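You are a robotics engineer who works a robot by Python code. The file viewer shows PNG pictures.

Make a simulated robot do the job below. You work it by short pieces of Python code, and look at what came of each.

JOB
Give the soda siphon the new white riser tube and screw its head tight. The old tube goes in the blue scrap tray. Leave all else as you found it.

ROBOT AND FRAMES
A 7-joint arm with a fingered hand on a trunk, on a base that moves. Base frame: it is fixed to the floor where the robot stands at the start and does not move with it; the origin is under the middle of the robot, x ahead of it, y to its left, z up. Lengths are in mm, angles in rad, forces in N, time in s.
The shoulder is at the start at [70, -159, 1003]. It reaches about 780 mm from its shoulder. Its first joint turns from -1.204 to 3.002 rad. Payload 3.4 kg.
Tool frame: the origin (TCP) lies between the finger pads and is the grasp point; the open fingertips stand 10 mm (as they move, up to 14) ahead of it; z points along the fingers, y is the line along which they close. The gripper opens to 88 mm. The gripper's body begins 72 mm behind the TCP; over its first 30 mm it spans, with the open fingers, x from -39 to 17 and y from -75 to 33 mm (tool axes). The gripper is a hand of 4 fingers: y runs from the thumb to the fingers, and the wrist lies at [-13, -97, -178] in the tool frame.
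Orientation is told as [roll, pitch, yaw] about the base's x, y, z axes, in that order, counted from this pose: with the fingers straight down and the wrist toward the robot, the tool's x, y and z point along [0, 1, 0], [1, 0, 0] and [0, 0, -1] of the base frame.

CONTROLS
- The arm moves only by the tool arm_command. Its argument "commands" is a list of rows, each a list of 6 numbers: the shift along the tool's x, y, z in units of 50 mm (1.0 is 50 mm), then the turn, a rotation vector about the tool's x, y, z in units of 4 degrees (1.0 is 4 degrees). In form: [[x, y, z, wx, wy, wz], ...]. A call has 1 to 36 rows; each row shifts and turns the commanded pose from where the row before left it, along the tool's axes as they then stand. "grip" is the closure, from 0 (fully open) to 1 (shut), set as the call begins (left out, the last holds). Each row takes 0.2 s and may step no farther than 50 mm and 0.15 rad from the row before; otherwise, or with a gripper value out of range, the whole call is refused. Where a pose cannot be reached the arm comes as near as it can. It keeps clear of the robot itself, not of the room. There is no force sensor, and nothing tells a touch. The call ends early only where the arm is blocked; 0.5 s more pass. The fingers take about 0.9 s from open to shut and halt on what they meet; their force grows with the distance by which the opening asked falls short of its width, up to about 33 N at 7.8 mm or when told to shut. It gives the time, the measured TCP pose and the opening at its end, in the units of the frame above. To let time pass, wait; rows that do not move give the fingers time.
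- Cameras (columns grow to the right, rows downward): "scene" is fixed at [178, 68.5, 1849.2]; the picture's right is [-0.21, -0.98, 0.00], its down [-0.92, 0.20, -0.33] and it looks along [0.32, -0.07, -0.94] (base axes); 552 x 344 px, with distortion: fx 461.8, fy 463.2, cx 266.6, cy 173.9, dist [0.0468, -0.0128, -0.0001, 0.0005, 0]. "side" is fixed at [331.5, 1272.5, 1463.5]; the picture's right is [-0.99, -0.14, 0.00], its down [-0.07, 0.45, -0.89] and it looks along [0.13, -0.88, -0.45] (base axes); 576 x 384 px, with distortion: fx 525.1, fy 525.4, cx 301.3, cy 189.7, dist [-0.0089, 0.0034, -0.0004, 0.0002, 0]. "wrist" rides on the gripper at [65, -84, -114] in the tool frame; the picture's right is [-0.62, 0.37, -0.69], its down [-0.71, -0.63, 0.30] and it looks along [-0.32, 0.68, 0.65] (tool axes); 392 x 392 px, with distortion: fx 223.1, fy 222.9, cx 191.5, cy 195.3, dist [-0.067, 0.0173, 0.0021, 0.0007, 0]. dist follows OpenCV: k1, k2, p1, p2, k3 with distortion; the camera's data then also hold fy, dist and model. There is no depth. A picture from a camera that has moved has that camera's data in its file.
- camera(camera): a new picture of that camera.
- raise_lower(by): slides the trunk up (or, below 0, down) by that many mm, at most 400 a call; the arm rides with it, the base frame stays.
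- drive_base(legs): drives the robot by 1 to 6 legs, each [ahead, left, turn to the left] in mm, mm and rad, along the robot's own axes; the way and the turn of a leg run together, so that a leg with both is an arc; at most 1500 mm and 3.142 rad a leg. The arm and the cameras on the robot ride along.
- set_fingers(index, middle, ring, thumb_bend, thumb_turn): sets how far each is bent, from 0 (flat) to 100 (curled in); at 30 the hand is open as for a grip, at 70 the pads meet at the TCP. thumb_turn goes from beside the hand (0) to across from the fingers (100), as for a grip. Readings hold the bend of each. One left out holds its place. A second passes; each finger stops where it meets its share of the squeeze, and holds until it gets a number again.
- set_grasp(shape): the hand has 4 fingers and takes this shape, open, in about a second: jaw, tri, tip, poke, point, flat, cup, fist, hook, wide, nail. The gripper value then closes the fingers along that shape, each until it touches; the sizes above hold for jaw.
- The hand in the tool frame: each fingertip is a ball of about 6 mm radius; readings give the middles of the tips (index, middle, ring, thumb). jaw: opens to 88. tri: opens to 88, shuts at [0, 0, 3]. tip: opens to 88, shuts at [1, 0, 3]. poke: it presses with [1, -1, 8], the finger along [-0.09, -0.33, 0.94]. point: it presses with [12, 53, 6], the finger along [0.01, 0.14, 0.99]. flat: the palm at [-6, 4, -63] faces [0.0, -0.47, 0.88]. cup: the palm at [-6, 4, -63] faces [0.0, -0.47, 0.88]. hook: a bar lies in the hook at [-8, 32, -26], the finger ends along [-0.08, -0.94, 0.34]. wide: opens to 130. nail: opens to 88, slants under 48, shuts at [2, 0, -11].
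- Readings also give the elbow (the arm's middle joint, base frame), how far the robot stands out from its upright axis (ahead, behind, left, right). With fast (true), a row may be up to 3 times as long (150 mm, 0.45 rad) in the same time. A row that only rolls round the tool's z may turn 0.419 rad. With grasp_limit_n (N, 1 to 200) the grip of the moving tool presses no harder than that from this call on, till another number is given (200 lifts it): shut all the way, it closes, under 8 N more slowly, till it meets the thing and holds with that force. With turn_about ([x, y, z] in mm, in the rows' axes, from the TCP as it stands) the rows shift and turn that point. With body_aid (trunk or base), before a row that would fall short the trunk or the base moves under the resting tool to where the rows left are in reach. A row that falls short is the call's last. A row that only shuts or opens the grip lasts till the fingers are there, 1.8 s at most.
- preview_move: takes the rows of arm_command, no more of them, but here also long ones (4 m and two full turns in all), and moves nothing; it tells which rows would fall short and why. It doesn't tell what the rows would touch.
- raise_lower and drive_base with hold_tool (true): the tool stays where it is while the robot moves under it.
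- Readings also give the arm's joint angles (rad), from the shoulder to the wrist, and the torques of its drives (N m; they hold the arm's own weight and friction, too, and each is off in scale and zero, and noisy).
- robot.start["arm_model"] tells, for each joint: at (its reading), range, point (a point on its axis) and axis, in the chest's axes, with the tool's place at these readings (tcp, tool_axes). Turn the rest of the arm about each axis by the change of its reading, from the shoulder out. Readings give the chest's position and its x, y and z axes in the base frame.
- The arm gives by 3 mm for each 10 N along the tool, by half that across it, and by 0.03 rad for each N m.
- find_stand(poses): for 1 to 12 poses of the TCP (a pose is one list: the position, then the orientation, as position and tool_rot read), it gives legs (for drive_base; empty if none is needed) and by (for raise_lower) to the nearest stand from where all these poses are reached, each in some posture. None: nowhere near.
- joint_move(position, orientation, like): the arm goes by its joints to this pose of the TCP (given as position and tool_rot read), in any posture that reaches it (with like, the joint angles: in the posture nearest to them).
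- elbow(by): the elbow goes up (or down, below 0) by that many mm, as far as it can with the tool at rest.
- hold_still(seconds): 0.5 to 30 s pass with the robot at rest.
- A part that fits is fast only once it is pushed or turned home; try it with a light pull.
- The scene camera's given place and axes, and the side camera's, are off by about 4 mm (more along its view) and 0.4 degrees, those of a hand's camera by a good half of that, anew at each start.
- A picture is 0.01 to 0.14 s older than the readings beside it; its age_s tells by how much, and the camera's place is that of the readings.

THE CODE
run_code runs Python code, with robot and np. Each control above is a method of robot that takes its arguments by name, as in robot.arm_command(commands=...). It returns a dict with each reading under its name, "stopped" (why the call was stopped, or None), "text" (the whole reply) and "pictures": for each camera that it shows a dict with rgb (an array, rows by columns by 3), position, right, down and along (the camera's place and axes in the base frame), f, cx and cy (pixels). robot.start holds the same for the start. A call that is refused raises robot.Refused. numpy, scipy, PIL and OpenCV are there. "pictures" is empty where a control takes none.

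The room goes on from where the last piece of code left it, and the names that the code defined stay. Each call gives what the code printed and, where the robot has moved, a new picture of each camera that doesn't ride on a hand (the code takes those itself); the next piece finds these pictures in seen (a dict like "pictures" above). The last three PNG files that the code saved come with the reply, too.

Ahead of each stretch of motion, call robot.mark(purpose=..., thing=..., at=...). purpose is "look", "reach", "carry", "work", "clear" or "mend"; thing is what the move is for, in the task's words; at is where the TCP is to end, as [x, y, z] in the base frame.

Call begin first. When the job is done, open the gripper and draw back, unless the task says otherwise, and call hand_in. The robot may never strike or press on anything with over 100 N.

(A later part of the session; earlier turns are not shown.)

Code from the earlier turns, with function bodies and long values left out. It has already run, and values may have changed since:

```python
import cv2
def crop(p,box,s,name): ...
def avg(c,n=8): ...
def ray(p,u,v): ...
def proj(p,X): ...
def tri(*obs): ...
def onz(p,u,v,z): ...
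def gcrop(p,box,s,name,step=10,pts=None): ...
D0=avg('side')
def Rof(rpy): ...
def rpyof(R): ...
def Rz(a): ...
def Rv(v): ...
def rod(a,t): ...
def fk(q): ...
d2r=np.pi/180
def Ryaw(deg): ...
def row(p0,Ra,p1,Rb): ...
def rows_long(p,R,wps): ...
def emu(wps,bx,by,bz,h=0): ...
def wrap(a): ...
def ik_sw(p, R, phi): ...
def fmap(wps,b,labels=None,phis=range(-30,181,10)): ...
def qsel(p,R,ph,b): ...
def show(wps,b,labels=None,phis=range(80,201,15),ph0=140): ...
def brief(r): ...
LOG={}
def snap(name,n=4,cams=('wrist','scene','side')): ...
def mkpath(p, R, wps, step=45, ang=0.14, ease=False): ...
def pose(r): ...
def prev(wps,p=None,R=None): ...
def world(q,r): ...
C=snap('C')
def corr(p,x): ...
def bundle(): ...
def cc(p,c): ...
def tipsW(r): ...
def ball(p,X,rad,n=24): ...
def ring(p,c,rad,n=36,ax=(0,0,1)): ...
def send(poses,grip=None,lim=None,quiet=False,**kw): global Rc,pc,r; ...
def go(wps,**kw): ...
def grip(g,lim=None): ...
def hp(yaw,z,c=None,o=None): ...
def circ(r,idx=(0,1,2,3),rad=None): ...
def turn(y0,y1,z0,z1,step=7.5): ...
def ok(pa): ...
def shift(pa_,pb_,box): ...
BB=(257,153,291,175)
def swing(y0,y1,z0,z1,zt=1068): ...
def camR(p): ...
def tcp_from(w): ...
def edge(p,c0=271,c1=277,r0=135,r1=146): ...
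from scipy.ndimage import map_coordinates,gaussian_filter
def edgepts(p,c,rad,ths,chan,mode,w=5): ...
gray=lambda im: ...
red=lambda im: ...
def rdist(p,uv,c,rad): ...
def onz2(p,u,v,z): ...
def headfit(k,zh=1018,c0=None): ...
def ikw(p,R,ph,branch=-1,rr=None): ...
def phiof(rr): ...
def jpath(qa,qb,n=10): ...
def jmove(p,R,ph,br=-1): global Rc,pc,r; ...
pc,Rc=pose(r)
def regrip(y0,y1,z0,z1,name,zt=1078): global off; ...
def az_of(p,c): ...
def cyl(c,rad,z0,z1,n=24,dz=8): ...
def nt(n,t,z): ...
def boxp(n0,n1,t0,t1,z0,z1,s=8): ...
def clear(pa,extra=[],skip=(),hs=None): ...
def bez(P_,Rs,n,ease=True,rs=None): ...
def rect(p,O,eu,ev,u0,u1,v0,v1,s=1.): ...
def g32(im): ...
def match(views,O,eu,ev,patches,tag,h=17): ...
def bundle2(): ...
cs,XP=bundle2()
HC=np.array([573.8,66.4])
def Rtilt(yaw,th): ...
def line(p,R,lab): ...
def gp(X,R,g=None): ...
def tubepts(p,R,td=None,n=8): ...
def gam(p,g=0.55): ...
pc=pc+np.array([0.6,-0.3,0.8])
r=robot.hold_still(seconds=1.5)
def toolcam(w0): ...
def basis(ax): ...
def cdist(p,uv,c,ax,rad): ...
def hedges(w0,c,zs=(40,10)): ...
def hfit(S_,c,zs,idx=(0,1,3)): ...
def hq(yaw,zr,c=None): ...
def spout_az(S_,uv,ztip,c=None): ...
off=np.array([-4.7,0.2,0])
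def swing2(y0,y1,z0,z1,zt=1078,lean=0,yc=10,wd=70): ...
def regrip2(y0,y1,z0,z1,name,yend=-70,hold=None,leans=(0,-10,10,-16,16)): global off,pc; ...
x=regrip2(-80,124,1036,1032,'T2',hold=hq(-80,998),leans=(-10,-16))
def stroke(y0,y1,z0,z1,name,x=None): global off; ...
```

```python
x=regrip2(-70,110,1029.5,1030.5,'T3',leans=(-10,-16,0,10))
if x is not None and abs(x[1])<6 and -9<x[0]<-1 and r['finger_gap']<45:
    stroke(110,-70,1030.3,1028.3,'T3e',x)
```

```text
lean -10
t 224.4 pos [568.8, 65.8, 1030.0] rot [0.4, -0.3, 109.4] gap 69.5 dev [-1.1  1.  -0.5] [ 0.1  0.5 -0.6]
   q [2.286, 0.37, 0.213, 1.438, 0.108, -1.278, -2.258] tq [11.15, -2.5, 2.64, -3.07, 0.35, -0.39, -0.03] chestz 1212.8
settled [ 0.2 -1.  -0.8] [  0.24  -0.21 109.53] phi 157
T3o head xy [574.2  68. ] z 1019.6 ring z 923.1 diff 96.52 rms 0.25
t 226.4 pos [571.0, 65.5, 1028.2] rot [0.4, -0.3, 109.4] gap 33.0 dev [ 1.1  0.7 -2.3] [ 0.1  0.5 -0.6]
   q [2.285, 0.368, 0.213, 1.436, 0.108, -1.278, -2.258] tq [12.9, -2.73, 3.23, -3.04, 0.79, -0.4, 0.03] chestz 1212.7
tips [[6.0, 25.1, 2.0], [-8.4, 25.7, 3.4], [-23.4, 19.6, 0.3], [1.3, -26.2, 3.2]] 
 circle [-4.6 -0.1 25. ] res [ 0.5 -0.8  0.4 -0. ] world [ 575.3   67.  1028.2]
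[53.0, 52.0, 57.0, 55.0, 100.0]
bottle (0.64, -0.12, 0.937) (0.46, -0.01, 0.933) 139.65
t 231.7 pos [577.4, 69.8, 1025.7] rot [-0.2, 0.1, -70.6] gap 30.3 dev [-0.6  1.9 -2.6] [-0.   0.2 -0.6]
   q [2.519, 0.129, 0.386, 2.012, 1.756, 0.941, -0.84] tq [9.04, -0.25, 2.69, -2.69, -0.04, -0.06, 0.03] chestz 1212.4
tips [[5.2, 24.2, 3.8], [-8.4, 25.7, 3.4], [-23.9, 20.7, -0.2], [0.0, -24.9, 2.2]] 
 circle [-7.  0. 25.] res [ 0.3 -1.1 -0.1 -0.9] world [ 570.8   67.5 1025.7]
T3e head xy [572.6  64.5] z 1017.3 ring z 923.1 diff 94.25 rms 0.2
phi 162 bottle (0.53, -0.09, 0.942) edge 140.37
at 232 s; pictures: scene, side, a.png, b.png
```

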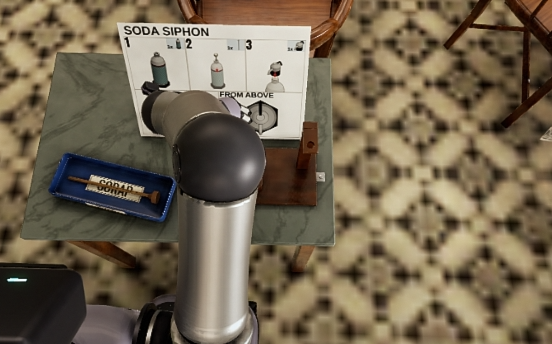

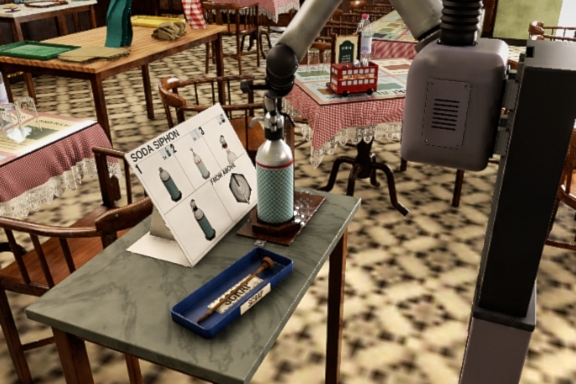

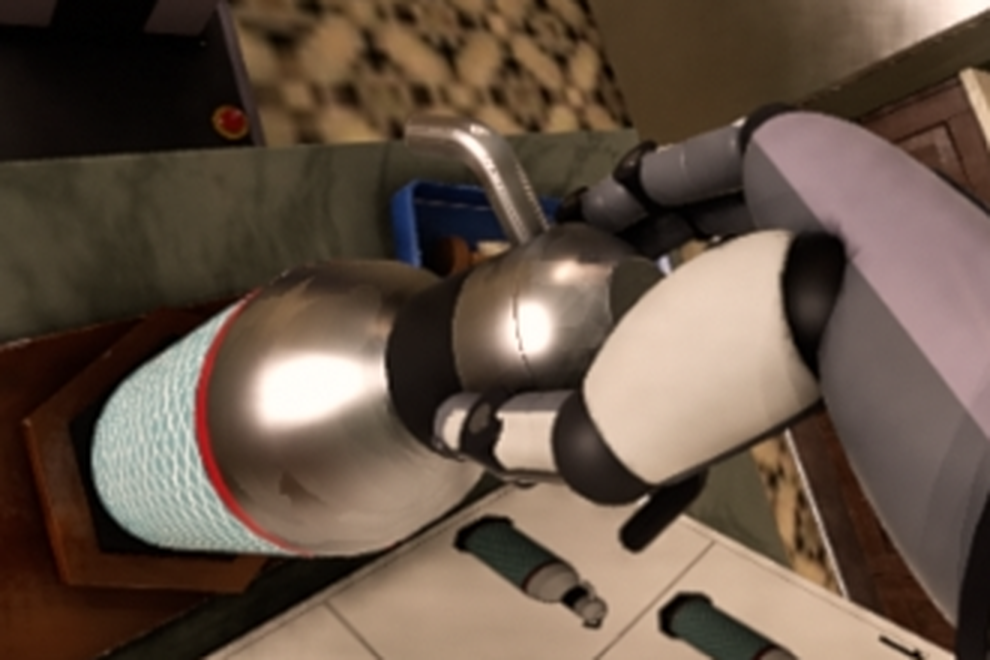

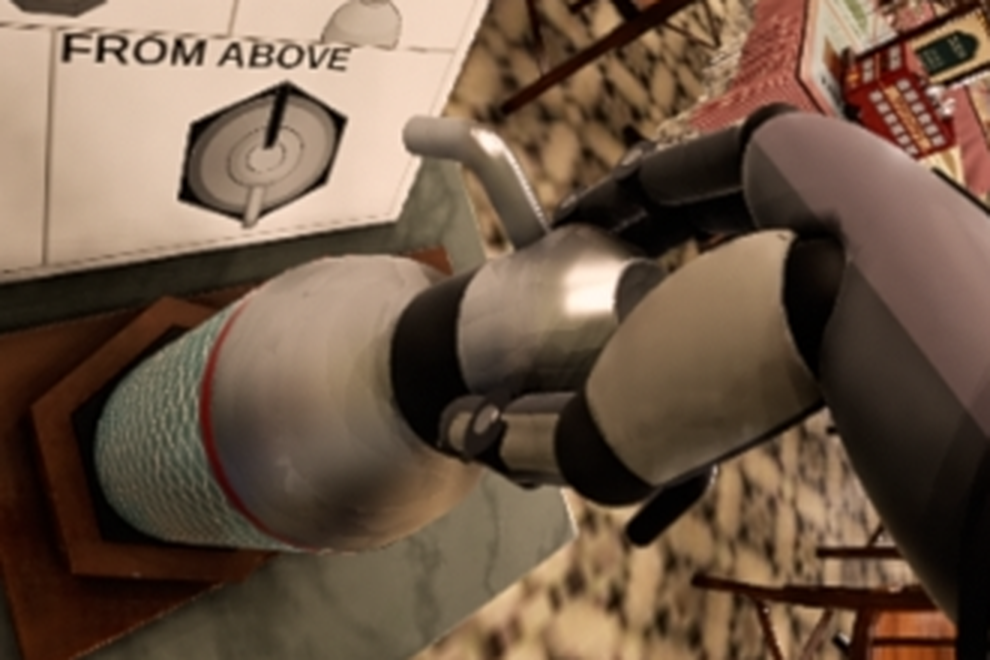

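```python
Rc=Rz(-0.5*d2r)@Rc
x=regrip2(-70,110,1028,1028.8,'T4',leans=(-10,-16,0,10))
if x is not None and abs(x[1])<6 and -9<x[0]<-1 and r['finger_gap']<45:
    stroke(110,-70,1028.5,1026.6,'T4e',x)
```

```text
lean -10
t 237.3 pos [570.0, 65.7, 1028.1] rot [0.2, 0.1, 110.2] gap 71.0 dev [ 0.1  0.9 -0.7] [-0.1  0.1  0.2]
   q [2.279, 0.372, 0.222, 1.436, 0.094, -1.276, -2.262] tq [11.83, -1.47, 2.09, -2.61, 0.21, -0.31, -0.03] chestz 1212.4
settled [ 0.7  0.4 -0.9] [ 1.1000e-01 -3.0000e-02  1.1034e+02] phi 157
T4o head xy [574.4  71.1] z 1016.6 ring z 923.1 diff 93.49 rms 0.18
t 240.1 pos [570.0, 65.6, 1027.6] rot [0.3, 0.1, 110.2] gap 31.8 dev [ 0.1  0.8 -1.2] [-0.2  0.2  0.2]
   q [2.281, 0.372, 0.222, 1.44, 0.094, -1.272, -2.26] tq [13.72, -2.72, 3.8, -3.95, 0.93, -0.57, 0.02] chestz 1212.3
tips [[5.0, 24.4, 3.2], [-10.0, 26.2, 4.1], [-23.7, 20.1, -0.2], [0.9, -26.9, 3.3]] 
 circle [-5.9 -0.4 25. ] res [0.2 0.1 0.3 0.6] world [ 575.6   67.3 1027.6]
[53.0, 52.0, 57.0, 55.0, 100.0]
bottle (0.58, -0.11, 0.939) (0.4, -0.05, 0.935) 140.34
t 245.2 pos [578.6, 69.1, 1025.8] rot [-0.2, -0.1, -69.9] gap 29.8 dev [-0.2  1.3 -0.8] [-0.1  0.2  0.1]
   q [2.519, 0.119, 0.377, 2.014, 1.754, 0.923, -0.841] tq [9.44, -0.15, 2.77, -2.83, 0.01, 0.12, 0.07] chestz 1212.4
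tips [[4.7, 24.1, 2.6], [-10.0, 26.2, 4.1], [-23.4, 20.4, -0.2], [-0.7, -25.9, 2.2]] 
 circle [-6.5 -0.2 25. ] res [-0.1 -0.2 -0.2 -0.4] world [ 572.5   67.  1025.8]
T4e head xy [572.5  63.7] z 1015.6 ring z 923.1 diff 92.53 rms 0.2
phi 162 bottle (0.53, -0.02, 0.944) edge 140.81
at 245 s; pictures: scene, side, a.png, b.png
```

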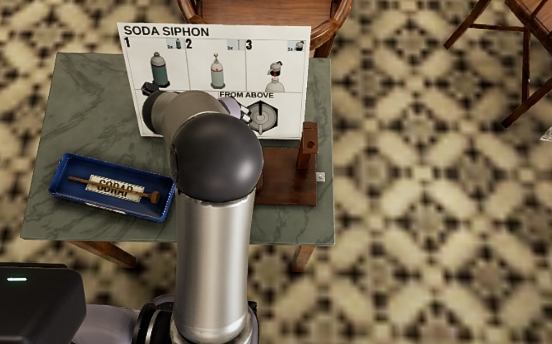

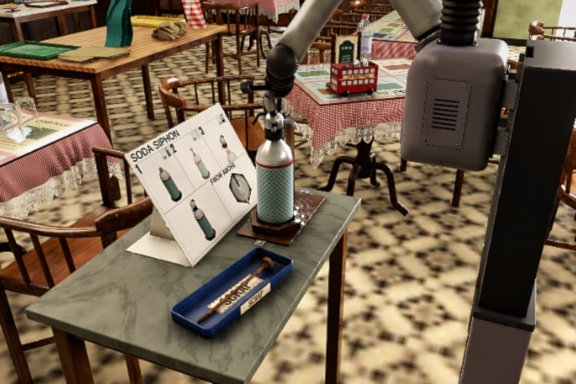

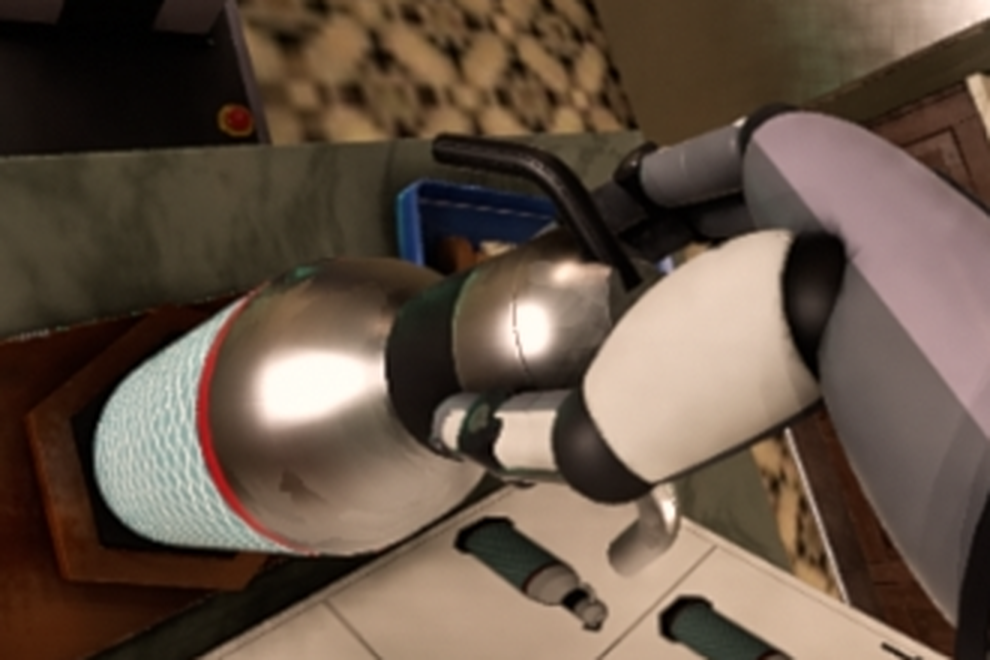

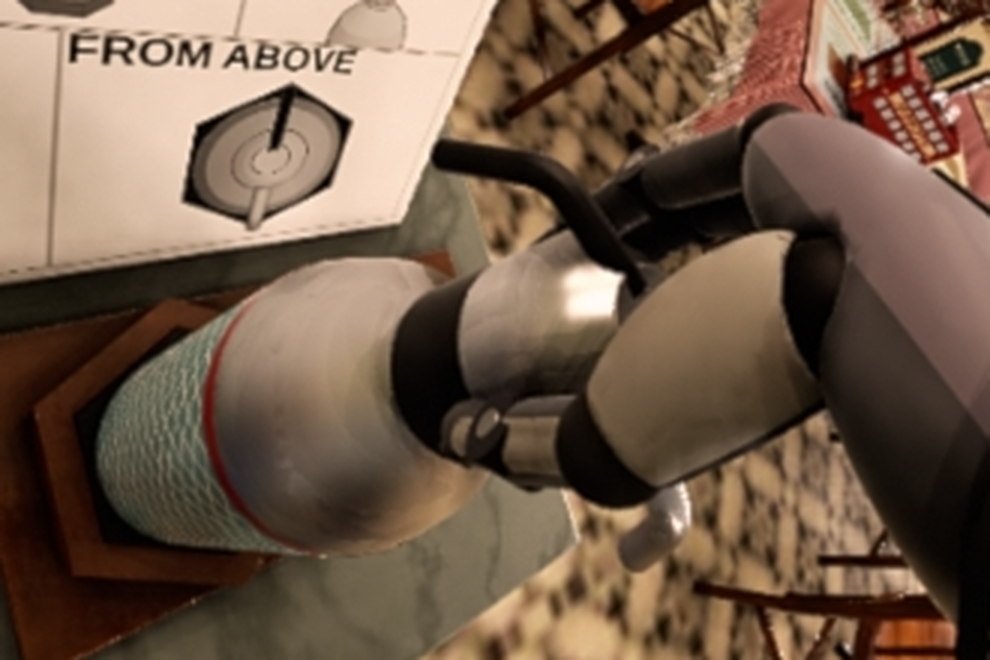

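```python
x=regrip2(-70,114,1026.6,1027,'T5',leans=(-10,-16,0,10))
if x is not None and abs(x[1])<6 and -9<x[0]<-1 and r['finger_gap']<45:
    stroke(114,-72,1026.8,1024.9,'T5e',x)
```

```text
lean -10
t 252.0 pos [570.2, 66.0, 1026.9] rot [0.2, -0.1, 114.1] gap 69.9 dev [ 0.2  1.5 -0.1] [0.  0.2 0.1]
   q [2.26, 0.356, 0.223, 1.41, 0.084, -1.311, -2.311] tq [12.02, -2.09, 2.27, -2.67, 0.32, -0.24, 0.02] chestz 1212.5
settled [ 0.2 -0.8 -0.3] [ 1.1000e-01 -4.0000e-02  1.1401e+02] phi 157
T5o head xy [574.   69.5] z 1016.6 ring z 923.1 diff 93.57 rms 0.21
t 254.0 pos [569.5, 65.8, 1025.7] rot [0.3, -0.2, 114.0] gap 33.1 dev [-0.5  1.3 -1.3] [ 0.   0.3 -0. ]
   q [2.26, 0.356, 0.225, 1.412, 0.084, -1.309, -2.309] tq [13.38, -2.54, 3.21, -3.12, 0.75, -0.31, 0.02] chestz 1212.4
tips [[4.1, 24.2, 2.6], [-9.8, 26.4, 2.1], [-24.0, 19.7, 0.2], [1.5, -25.9, 1.5]] 
 circle [-6.4 -0.3 25. ] res [-0.1  0.2 -0.1 -0. ] world [ 575.5   68.1 1025.7]
[54.0, 52.0, 58.0, 55.0, 100.0]
bottle (0.48, 0.0, 0.944) (0.43, 0.02, 0.942) 140.84
t 259.3 pos [578.4, 69.4, 1022.9] rot [-0.1, -0.3, -72.0] gap 30.0 dev [-0.7  1.6 -2. ] [-0.4  0.   0. ]
   q [2.506, 0.119, 0.382, 2.005, 1.761, 0.946, -0.815] tq [8.92, -0.17, 1.78, -2.06, 0.15, 0.53, 0.0] chestz 1213.2
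tips [[5.5, 24.8, 3.2], [-9.8, 26.4, 2.1], [-23.9, 21.0, 0.1], [-1.6, -25.7, 2.0]] 
 circle [-6.3  0.5 25. ] res [ 0.3 -0.6  0.2 -0.2] world [ 572.5   67.  1022.9]
T5e head xy [572.5  62.7] z 1014.0 ring z 923.1 diff 90.96 rms 0.17
phi 162 bottle (0.53, -0.04, 0.946) edge 141.12
at 259 s; pictures: scene, side, a.png, b.png
```

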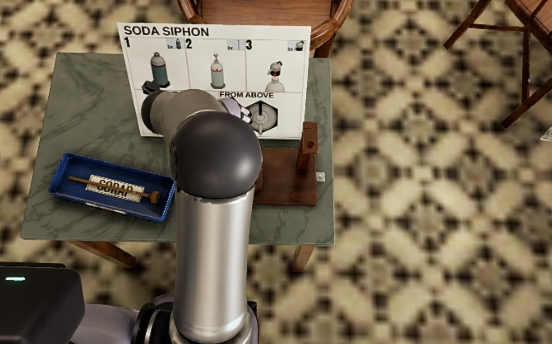

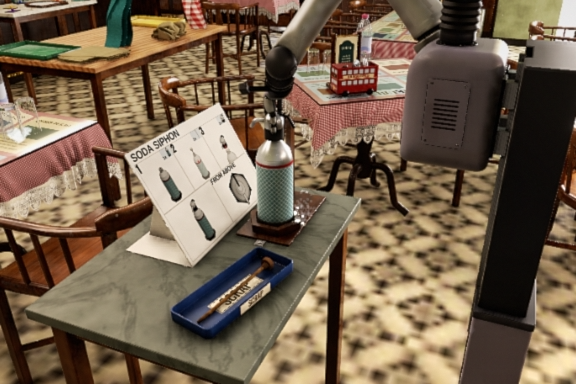

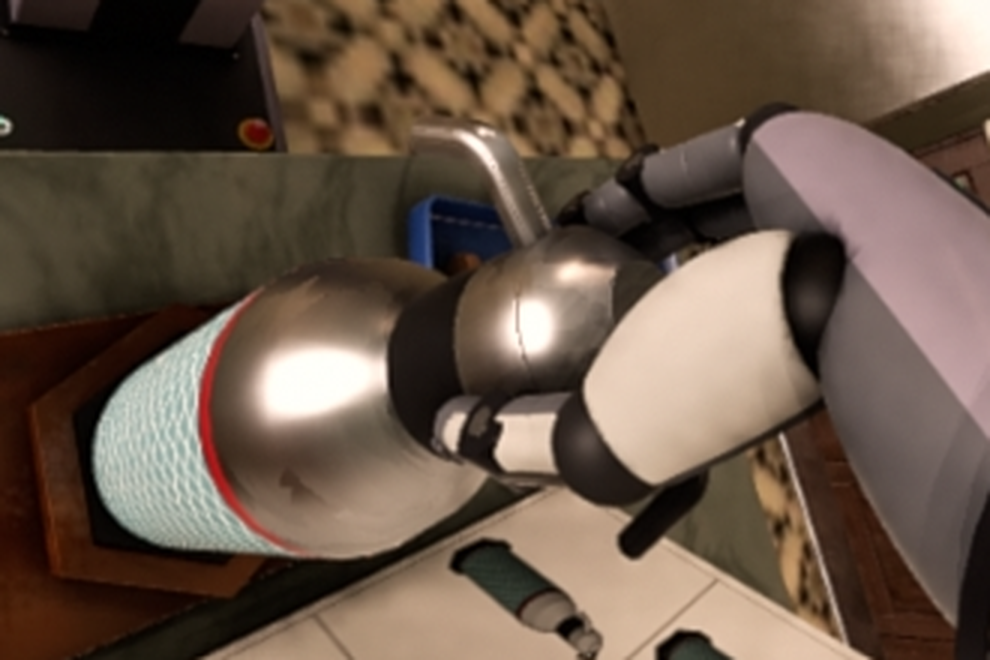

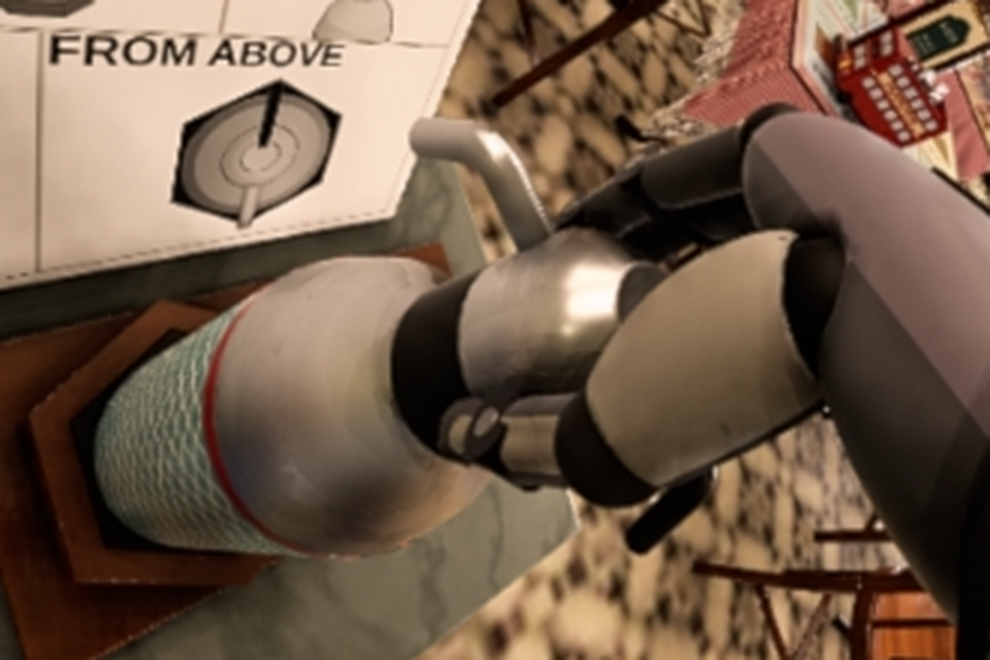

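```python
x=regrip2(-72,108,1024.9,1025.2,'T6',yend=-112,leans=(-10,-16,0,10))
if x is not None and abs(x[1])<6 and -9<x[0]<-1 and r['finger_gap']<45:
    stroke(108,-52,1025,1023.5,'T6e',x)
```

```text
lean -10
t 266.2 pos [568.4, 65.7, 1024.8] rot [0.1, -0.2, 108.0] gap 72.0 dev [-1.5  0.8 -0.4] [0.2 0.2 0. ]
   q [2.285, 0.379, 0.211, 1.454, 0.112, -1.248, -2.248] tq [10.99, -1.65, 2.07, -2.83, 0.24, -0.24, -0.06] chestz 1212.8
settled [ 0.1  0.4 -0.2] [  0.13  -0.19 108.13] phi 157
T6o head xy [575.2  70.6] z 1014.2 ring z 923.1 diff 91.09 rms 0.23
t 268.9 pos [568.1, 64.9, 1023.3] rot [0.2, -0.1, 108.1] gap 33.9 dev [-1.8 -0.  -1.9] [0.  0.3 0.1]
   q [2.283, 0.38, 0.209, 1.456, 0.11, -1.246, -2.25] tq [12.77, -1.97, 2.71, -3.36, 0.53, -0.26, 0.0] chestz 1212.8
tips [[5.2, 23.7, 2.9], [-9.1, 27.8, 2.6], [-23.4, 21.5, 0.1], [1.3, -25.6, 1.7]] 
 circle [-7.2  0.3 25. ] res [-0.3  0.8 -0.1  0.4] world [ 574.8   67.4 1023.3]
[54.0, 51.0, 56.0, 55.0, 100.0]
bottle (0.5, -0.05, 0.943) (0.42, -0.03, 0.935) 141.21
t 273.4 pos [577.7, 69.0, 1021.9] rot [-0.1, 0.0, -51.9] gap 32.2 dev [-0.6 -1.3 -1.6] [-0.1  0.1  0.1]
   q [2.557, 0.206, 0.349, 2.128, 1.478, 0.789, -0.92] tq [7.05, -0.8, 1.98, -1.07, 0.34, 0.19, -0.06] chestz 1212.7
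tips [[5.6, 22.5, 2.9], [-10.0, 25.8, 3.2], [-23.8, 22.8, 0.1], [0.2, -24.7, 1.7]] 
 circle [-9.5 -0.1 25. ] res [ 0.4 -0.9  0.2 -0.4] world [ 570.1   63.2 1021.9]
T6e head xy [571.6  64.3] z 1012.7 ring z 923.1 diff 89.6 rms 0.19
phi 160 bottle (0.79, -0.3, 0.938) edge 141.38
at 273 s; pictures: scene, side, a.png, b.png
```

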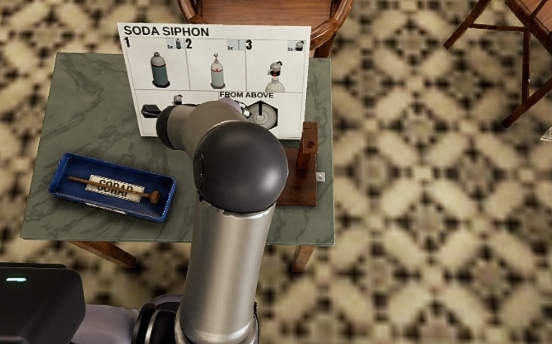

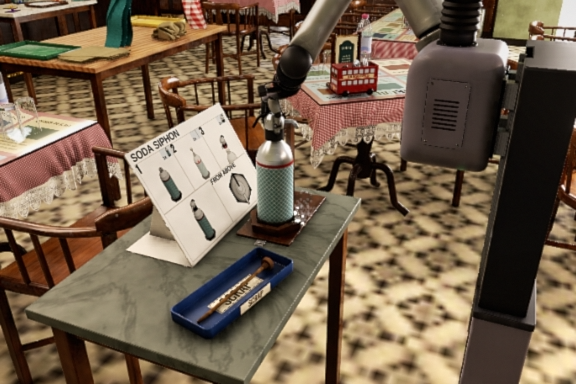

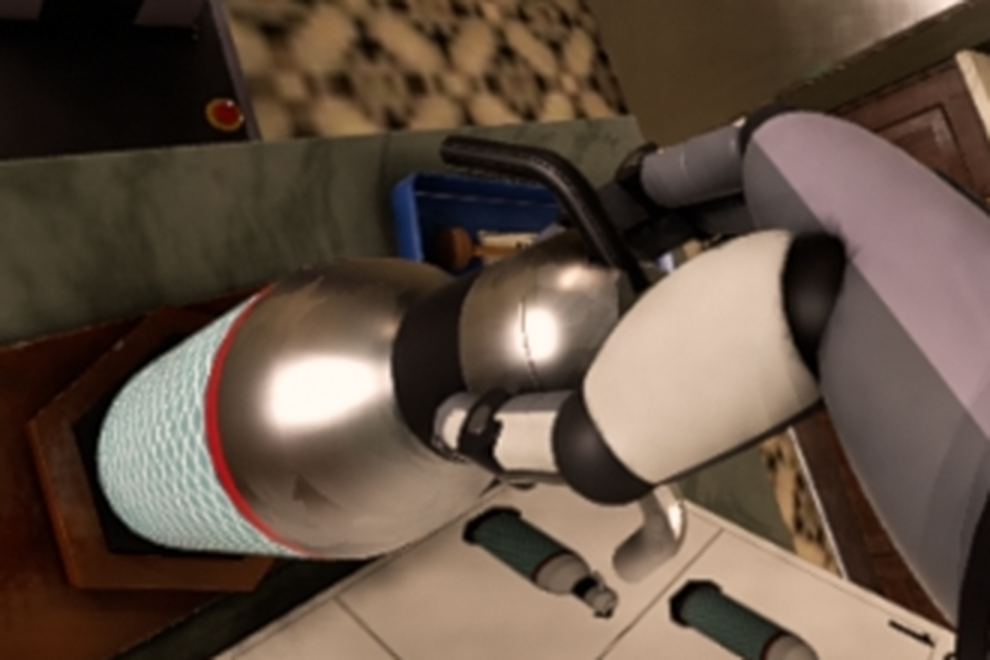

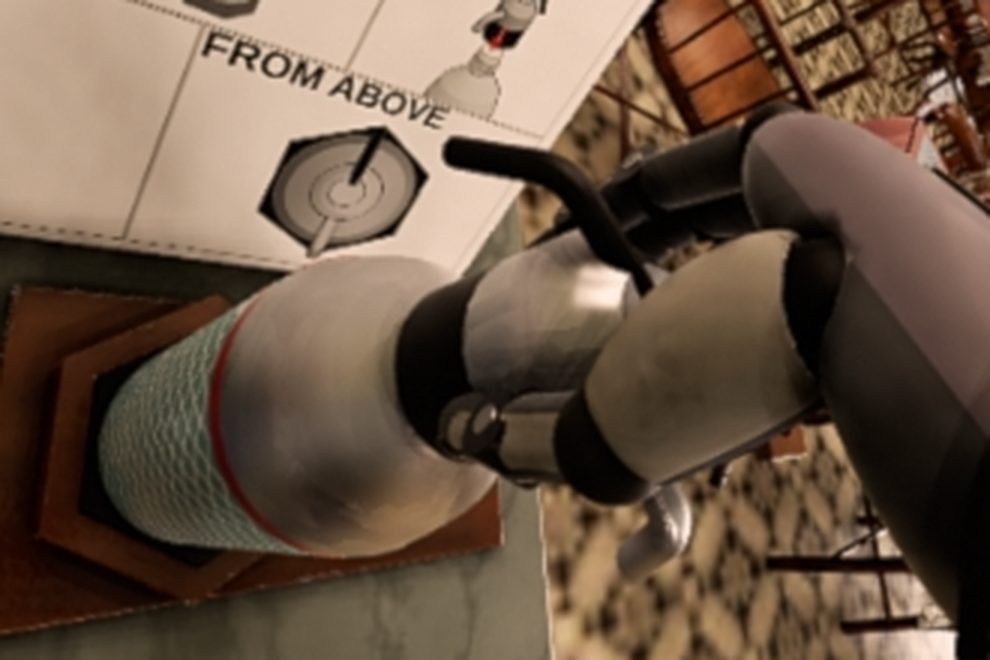

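```python
def lever(S_,uv0,ztip=1018.6):
    p=S_['wrist'];g=cv2.cvtColor(p['rgb'],cv2.COLOR_RGB2GRAY)
    w=cc(p,'wrist');X=onz2(w,*uv0,ztip);return X
print(XP['levertip'])
X=lever(LOG['T6e'],(150.7,170.5));print(X.round(1),np.degrees(np.arctan2(X[1]-64,X[0]-571.5)))
X=lever(LOG['E'],(123.5,184));print(X.round(1),np.degrees(np.arctan2(X[1]-HC[1],X[0]-HC[0])))
off=np.array([-8.3,0,0])
robot.mark(purpose='work',thing='siphon head',at=list(hp(-98,1023)[0]))
pa=turn(-52,-84,1023.7,1023.6,step=6)
if ok(pa+turn(-84,-116,1023.6,1023.5)):
    send(pa);circ(r,rad=26.8)
    Z1=snap('Z1',n=2,cams=('wrist','side'));Z1['r']=r;headfit('Z1',1013);print(shift(D0,Z1['side'],BB),edge(Z1['side']))
    gcrop(Z1['wrist'],(20,140,260,330),4,'a.png')
```

```text
[ 625.0901919    53.66549031 1019.00330055]
[ 621.7   80.5 1018.6] 18.136478861307392
[ 624.2   53.7 1018.6] -14.169387611535052
t 275.1 pos [580.5, 67.5, 1021.1] rot [-0.1, 0.1, -83.8] gap 31.8 dev [-1.6  0.2 -2.5] [0.1 0.1 0.2]
   q [2.443, 0.119, 0.417, 1.904, 1.88, 1.075, -0.749] tq [9.43, 0.03, 1.96, -2.34, 0.32, 0.49, 0.1] chestz 1211.0
tips [[5.6, 22.5, 2.9], [-8.6, 27.3, 3.9], [-23.0, 22.5, 0.3], [-1.8, -25.7, 2.0]] 
 circle [-8.7  0.1 25. ] res [-0.2  0.4 -0.3 -0.1] world [ 571.8   66.4 1021.1]
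Z1 head xy [573.3  65.9] z 1013.5 ring z 923.1 diff 90.45 rms 0.17
(0.37, -0.13, 0.933) 141.65
at 275 s; pictures: scene, side, a.png
```

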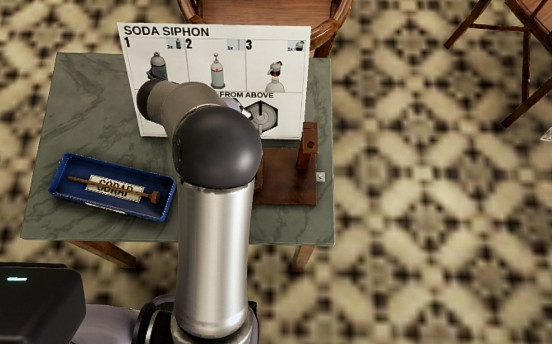

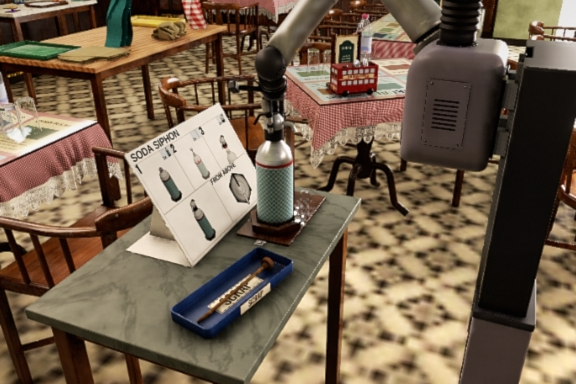

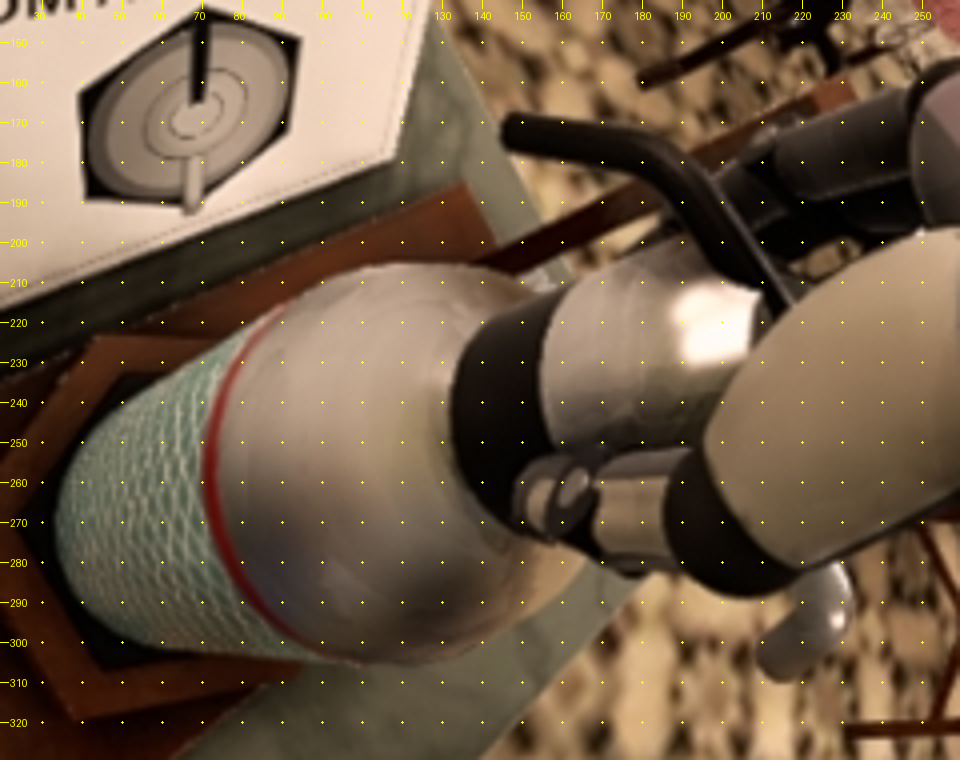

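```python
def levtip(S_):
    g=gaussian_filter(S_['wrist']['rgb'].astype(float).mean(2),1.0)
    ref=gaussian_filter(LOG['Z1']['wrist']['rgb'].astype(float).mean(2),1.0)
    return g
X=lever(Z1,(148,172.3));print(X.round(1),np.degrees(np.arctan2(X[1]-66.2,X[0]-573)))
send(turn(-84,-94,1023.6,1023.6,step=3.4));circ(r,rad=26.8)
Z2=snap('Z2',n=2,cams=('wrist','side'));Z2['r']=r;print(shift(D0,Z2['side'],BB),edge(Z2['side']))
gcrop(Z2['wrist'],(20,140,260,330),4,'a.png')
```

```text
[ 625.    55.9 1018.6] -11.24959186758677
t 276.3 pos [581.9, 66.7, 1020.9] rot [-0.2, 0.1, -93.3] gap 30.1 dev [-0.2  0.9 -2.7] [0.1 0.2 0.7]
   q [2.405, 0.105, 0.424, 1.824, 1.981, 1.159, -0.693] tq [9.41, 0.39, 1.33, -2.18, 0.44, 0.8, 0.22] chestz 1211.0
tips [[5.6, 22.5, 2.9], [-8.7, 27.0, 3.2], [-23.0, 22.5, 0.3], [-3.3, -26.5, 1.8]] 
 circle [-8.6 -0.1 25. ] res [-0.1  0.3 -0.   0.2] world [ 573.3   67.3 1020.9]
(0.42, -0.11, 0.93) 141.67
at 276 s; pictures: scene, side, a.png
```

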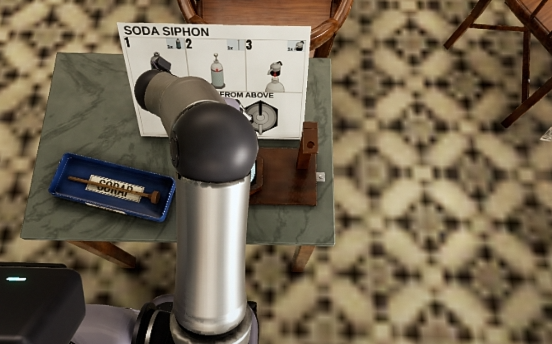

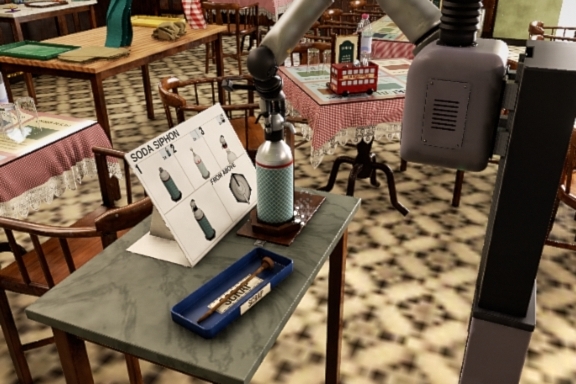

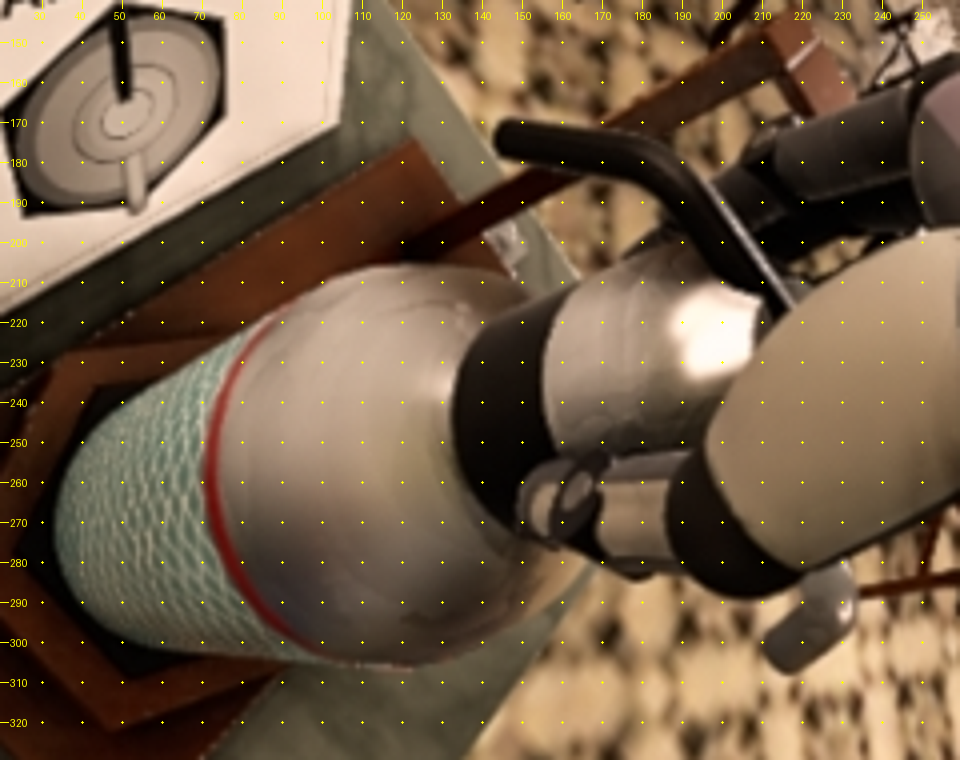

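```python
X=lever(Z2,(146.3,173.7));print(X.round(1),np.degrees(np.arctan2(X[1]-66.6,X[0]-573.3)))
send(turn(-94,-104,1023.6,1023.6,step=3.4));circ(r,rad=26.8)
Z3=snap('Z3',n=2,cams=('wrist','side'));Z3['r']=r;print(shift(D0,Z3['side'],BB),edge(Z3['side']))
gcrop(Z3['wrist'],(20,140,260,330),4,'a.png')
```

```text
[ 623.1   45.6 1018.6] -22.8799697590212
t 277.5 pos [581.5, 64.3, 1020.4] rot [-0.4, 0.0, -102.7] gap 29.1 dev [-0.4 -0.1 -3.2] [0.1 0.4 1.3]
   q [2.367, 0.093, 0.428, 1.744, 2.075, 1.239, -0.634] tq [9.81, 1.51, 1.11, -2.18, 0.64, 1.15, 0.54] chestz 1211.0
tips [[4.8, 22.8, 2.2], [-7.2, 26.6, 2.9], [-22.8, 24.4, 0.5], [-3.5, -26.0, 1.7]] 
 circle [-10.2   0.3  25. ] res [ 0.3 -0.3  0.4  0.3] world [ 571.5   66.3 1020.5]
(0.44, -0.16, 0.935) 141.66
at 278 s; pictures: scene, side, a.png
```

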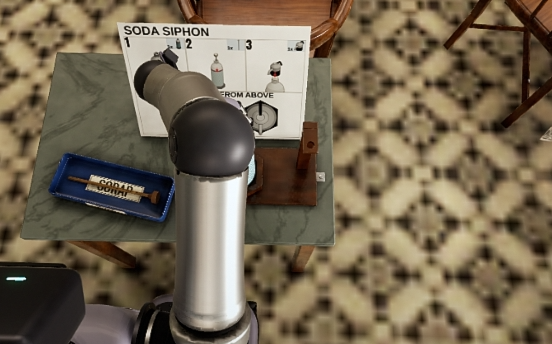

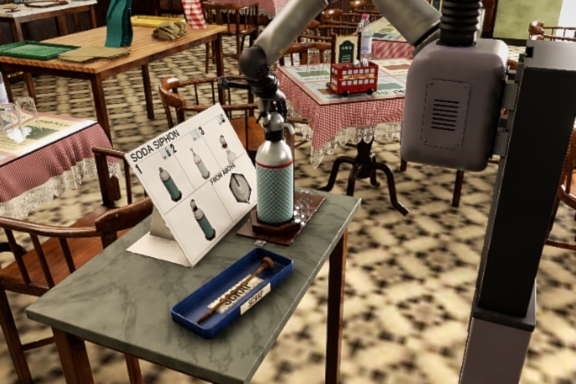

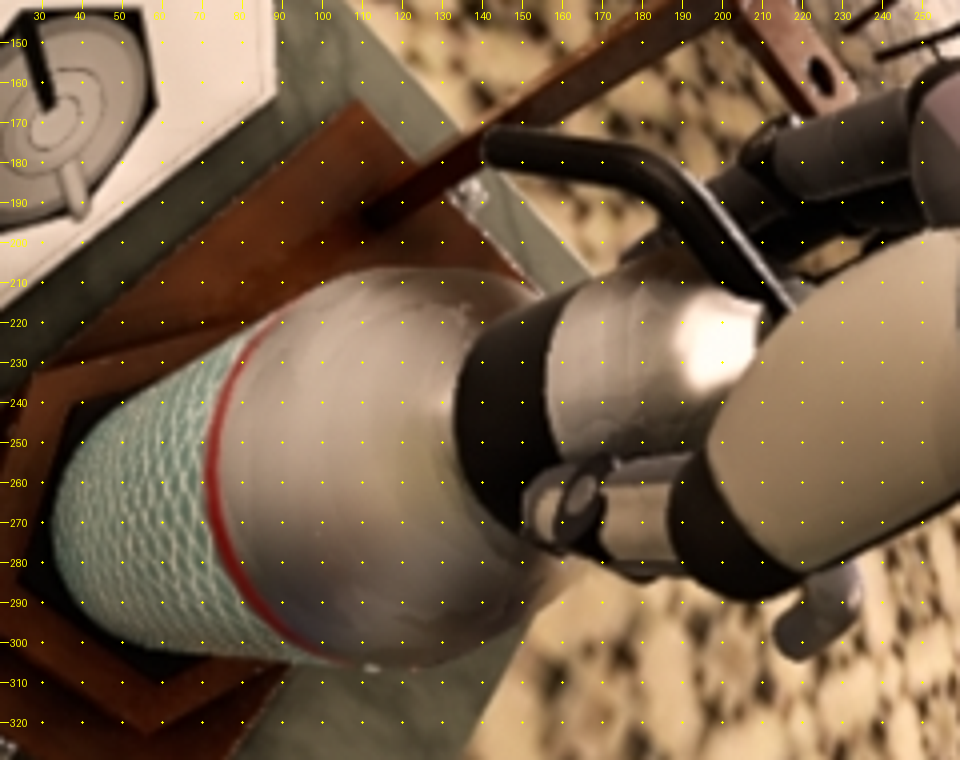

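```python
X=lever(Z3,(143.3,176));print(X.round(1),np.degrees(np.arctan2(X[1]-66.3,X[0]-572.5)))
off=np.array([-9.3,0,0])
pa=turn(-104,-112,1023.6,1023.6,step=2.7)
if ok(pa):
    send(pa);circ(r,rad=26.8)
    Z4=snap('Z4',n=2,cams=('wrist','side'));Z4['r']=r;print(shift(D0,Z4['side'],BB),edge(Z4['side']))
    gcrop(Z4['wrist'],(20,140,260,330),4,'a.png')
```

```text
[ 621.2   42.8 1018.6] -25.7919568697395
t 278.7 pos [580.6, 59.2, 1020.8] rot [-0.5, -1.5, -111.7] gap 15.3 dev [-1.8 -3.7 -2.8] [-1.2  1.1  0.3]
   q [2.327, 0.075, 0.421, 1.662, 2.157, 1.323, -0.569] tq [11.04, 0.21, 3.41, -2.95, 1.05, -0.07, 0.14] chestz 1212.7
tips [[1.7, 5.7, 0.1], [-8.7, 14.3, 2.0], [-24.2, 18.6, 0.4], [8.8, 6.3, -7.0]] 
 circle [-17.5  -9.   25. ] res [-2.6 -1.9  1.6  3.6] world [ 567.7   74.  1020.7]
(2.65, 0.67, 0.932) 141.68
at 279 s; pictures: scene, side, a.png
```

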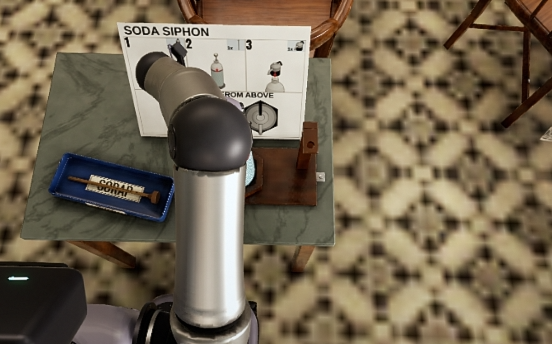

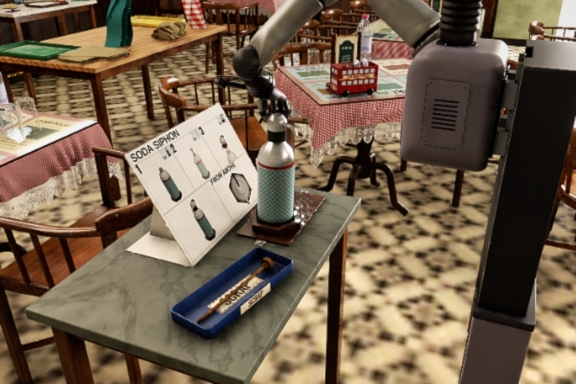

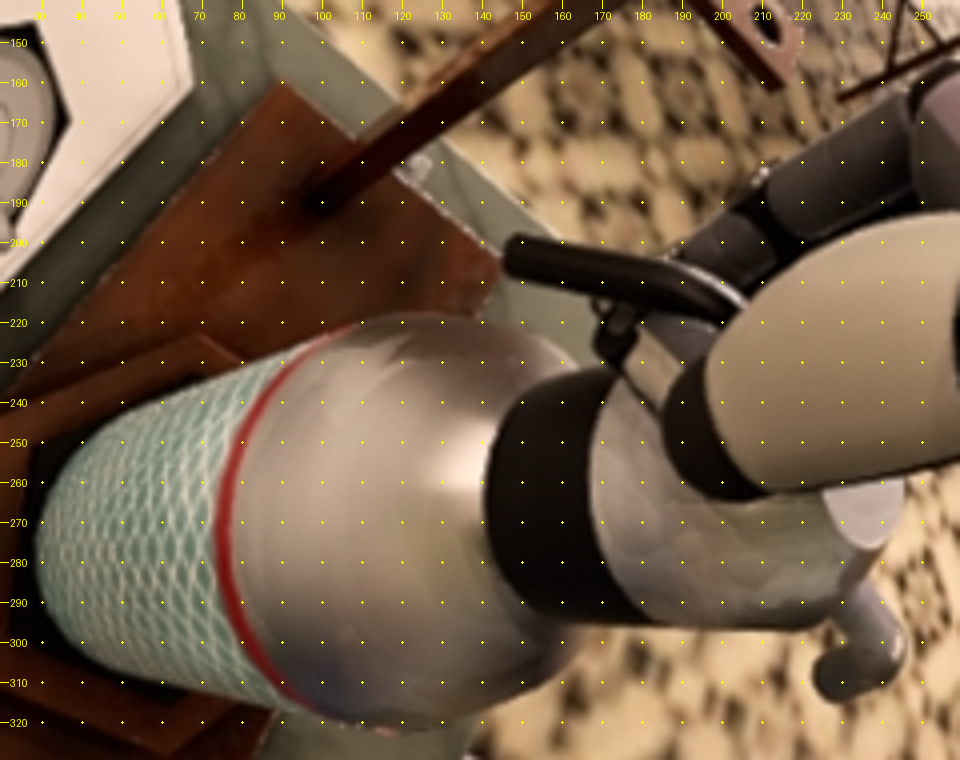

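```python
P0=pc.copy();ex=Rc[:,0]
robot.mark(purpose='mend',thing='siphon head',at=list(P0+ex*8))
send([(P0+ex*a,Rc) for a in (3,6,8,8,8,8)],grip=0.12);print(r['fingertips'])
Z5=snap('Z5',n=2);Z5['r']=r;print(shift(D0,Z5['side'],BB),edge(Z5['side']));headfit('Z5',1013)
gcrop(Z5['wrist'],(20,140,260,330),4,'a.png');crop(Z5['side'],(235,70,320,250),6,'b.png')
```

```text
t 280.2 pos [589.5, 60.2, 1020.6] rot [-0.4, -0.2, -112.1] gap 80.9 dev [-0.3  0.3 -3. ] [-0.1  0.5 -0.1]
   q [2.318, 0.068, 0.407, 1.625, 2.18, 1.309, -0.599] tq [11.47, 0.21, 1.7, -2.98, -0.26, 0.29, 0.02] chestz 1212.3
[[5.4, 44.6, 2.6], [-9.0, 45.1, 3.0], [-23.7, 46.5, 0.8], [-0.5, -48.5, 2.3]]
(0.13, -0.14, 0.946) 141.78
Z5 head xy [572.3  66. ] z 1013.5 ring z 923.1 diff 90.4 rms 0.16
at 280 s; pictures: scene, side, a.png, b.png
```

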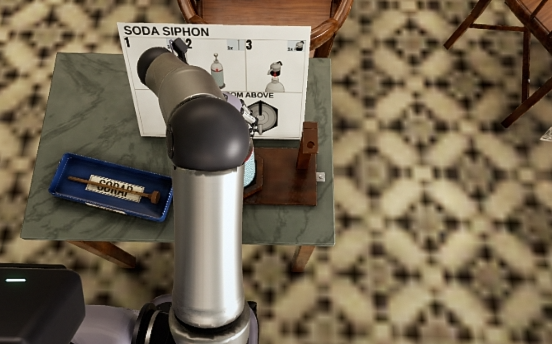

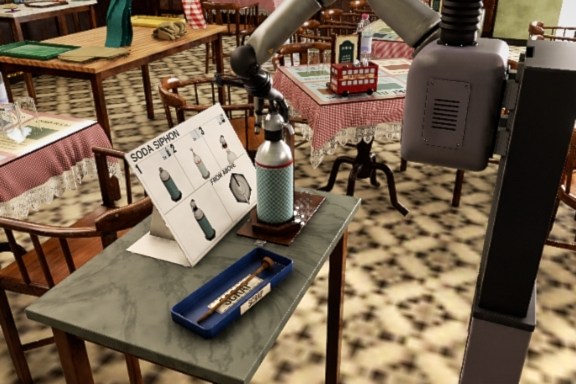

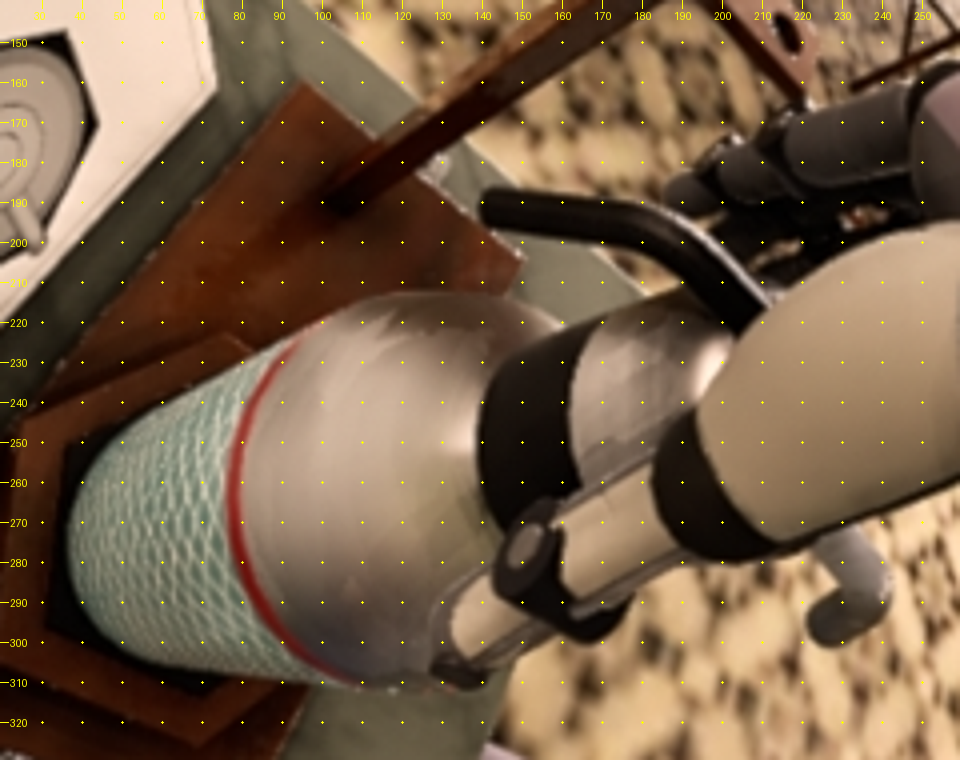

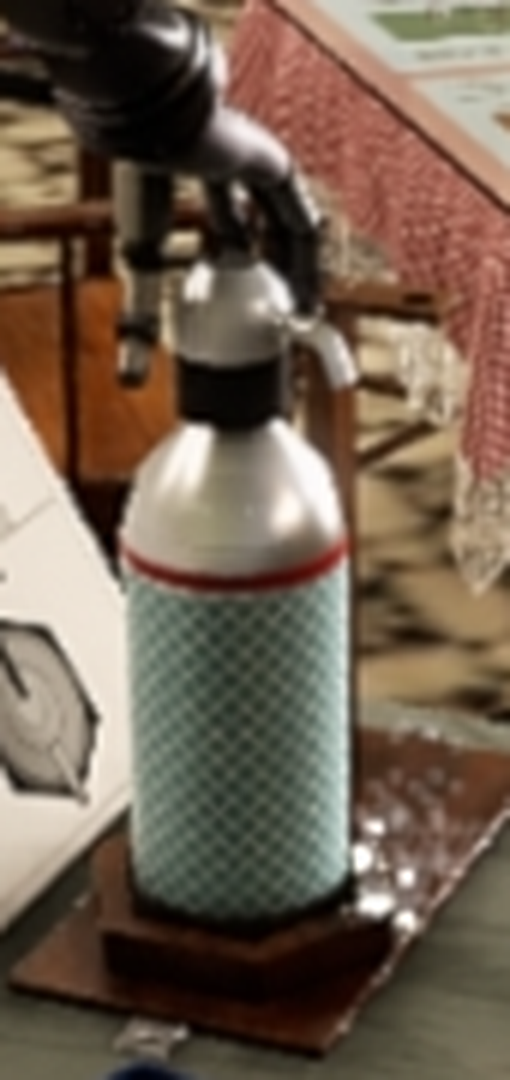

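```python
X=lever(Z5,(143,191));print(X.round(1),np.degrees(np.arctan2(X[1]-66.2,X[0]-573)))
MB=(266,175,283,212)
for k in ['C','E','F','G','G2','G4','G13','L2','Q9','T2e','T4e','T5e','T6e','Z1','Z2','Z3','Z5']:
    a=shift(C['side'],LOG[k]['side'],MB);b_=shift(C['side'],LOG[k]['side'],(250,172,260,205));c_=shift(C['side'],LOG[k]['side'],(258,140,290,168))
    print(k,'mesh',a,'deg',round(a[0]*2.55/46.5/d2r,1) if a else None,'shoulder',c_)
```

```text
[ 620.7   43.6 1018.6] -25.38444583648543
C mesh (-0.02, 0.07, 0.983) deg -0.1 shoulder (-0.03, 0.11, 0.996)
E mesh (-0.07, 0.06, 0.978) deg -0.2 shoulder (-0.02, 0.1, 0.995)
F mesh (0.27, -0.03, 0.917) deg 0.8 shoulder (0.05, 0.1, 0.993)
G mesh (0.03, -0.08, 0.934) deg 0.1 shoulder (0.04, 0.0, 0.994)
G2 mesh (0.41, -0.09, 0.89) deg 1.3 shoulder (0.09, -0.13, 0.993)
G4 mesh (-0.12, -0.15, 0.941) deg -0.4 shoulder (-0.17, -0.25, 0.993)
G13 mesh (0.67, -0.07, 0.881) deg 2.1 shoulder (-0.04, -0.22, 0.984)
L2 mesh (0.21, 0.08, 0.924) deg 0.7 shoulder (-0.05, -0.16, 0.975)
Q9 mesh (0.29, 0.09, 0.926) deg 0.9 shoulder (-0.01, -0.24, 0.972)
T2e mesh (0.21, 0.26, 0.949) deg 0.7 shoulder (0.07, -0.09, 0.987)
T4e mesh (0.27, 0.14, 0.94) deg 0.8 shoulder (0.09, -0.01, 0.992)
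T5e mesh (0.18, 0.18, 0.908) deg 0.6 shoulder (0.12, 0.04, 0.994)
T6e mesh (0.21, -0.11, 0.871) deg 0.7 shoulder (0.38, -0.09, 0.992)
Z1 mesh (-0.49, 0.06, 0.932) deg -1.5 shoulder (0.08, 0.12, 0.993)
Z2 mesh (-0.28, 0.01, 0.945) deg -0.9 shoulder (0.12, 0.15, 0.992)
Z3 mesh (-0.25, 0.06, 0.86) deg -0.8 shoulder (0.06, 0.07, 0.992)
Z5 mesh (-0.36, 0.09, 0.93) deg -1.1 shoulder (-0.2, 0.06, 0.993)
at 280 s; pictures: none, as the robot has not moved
```

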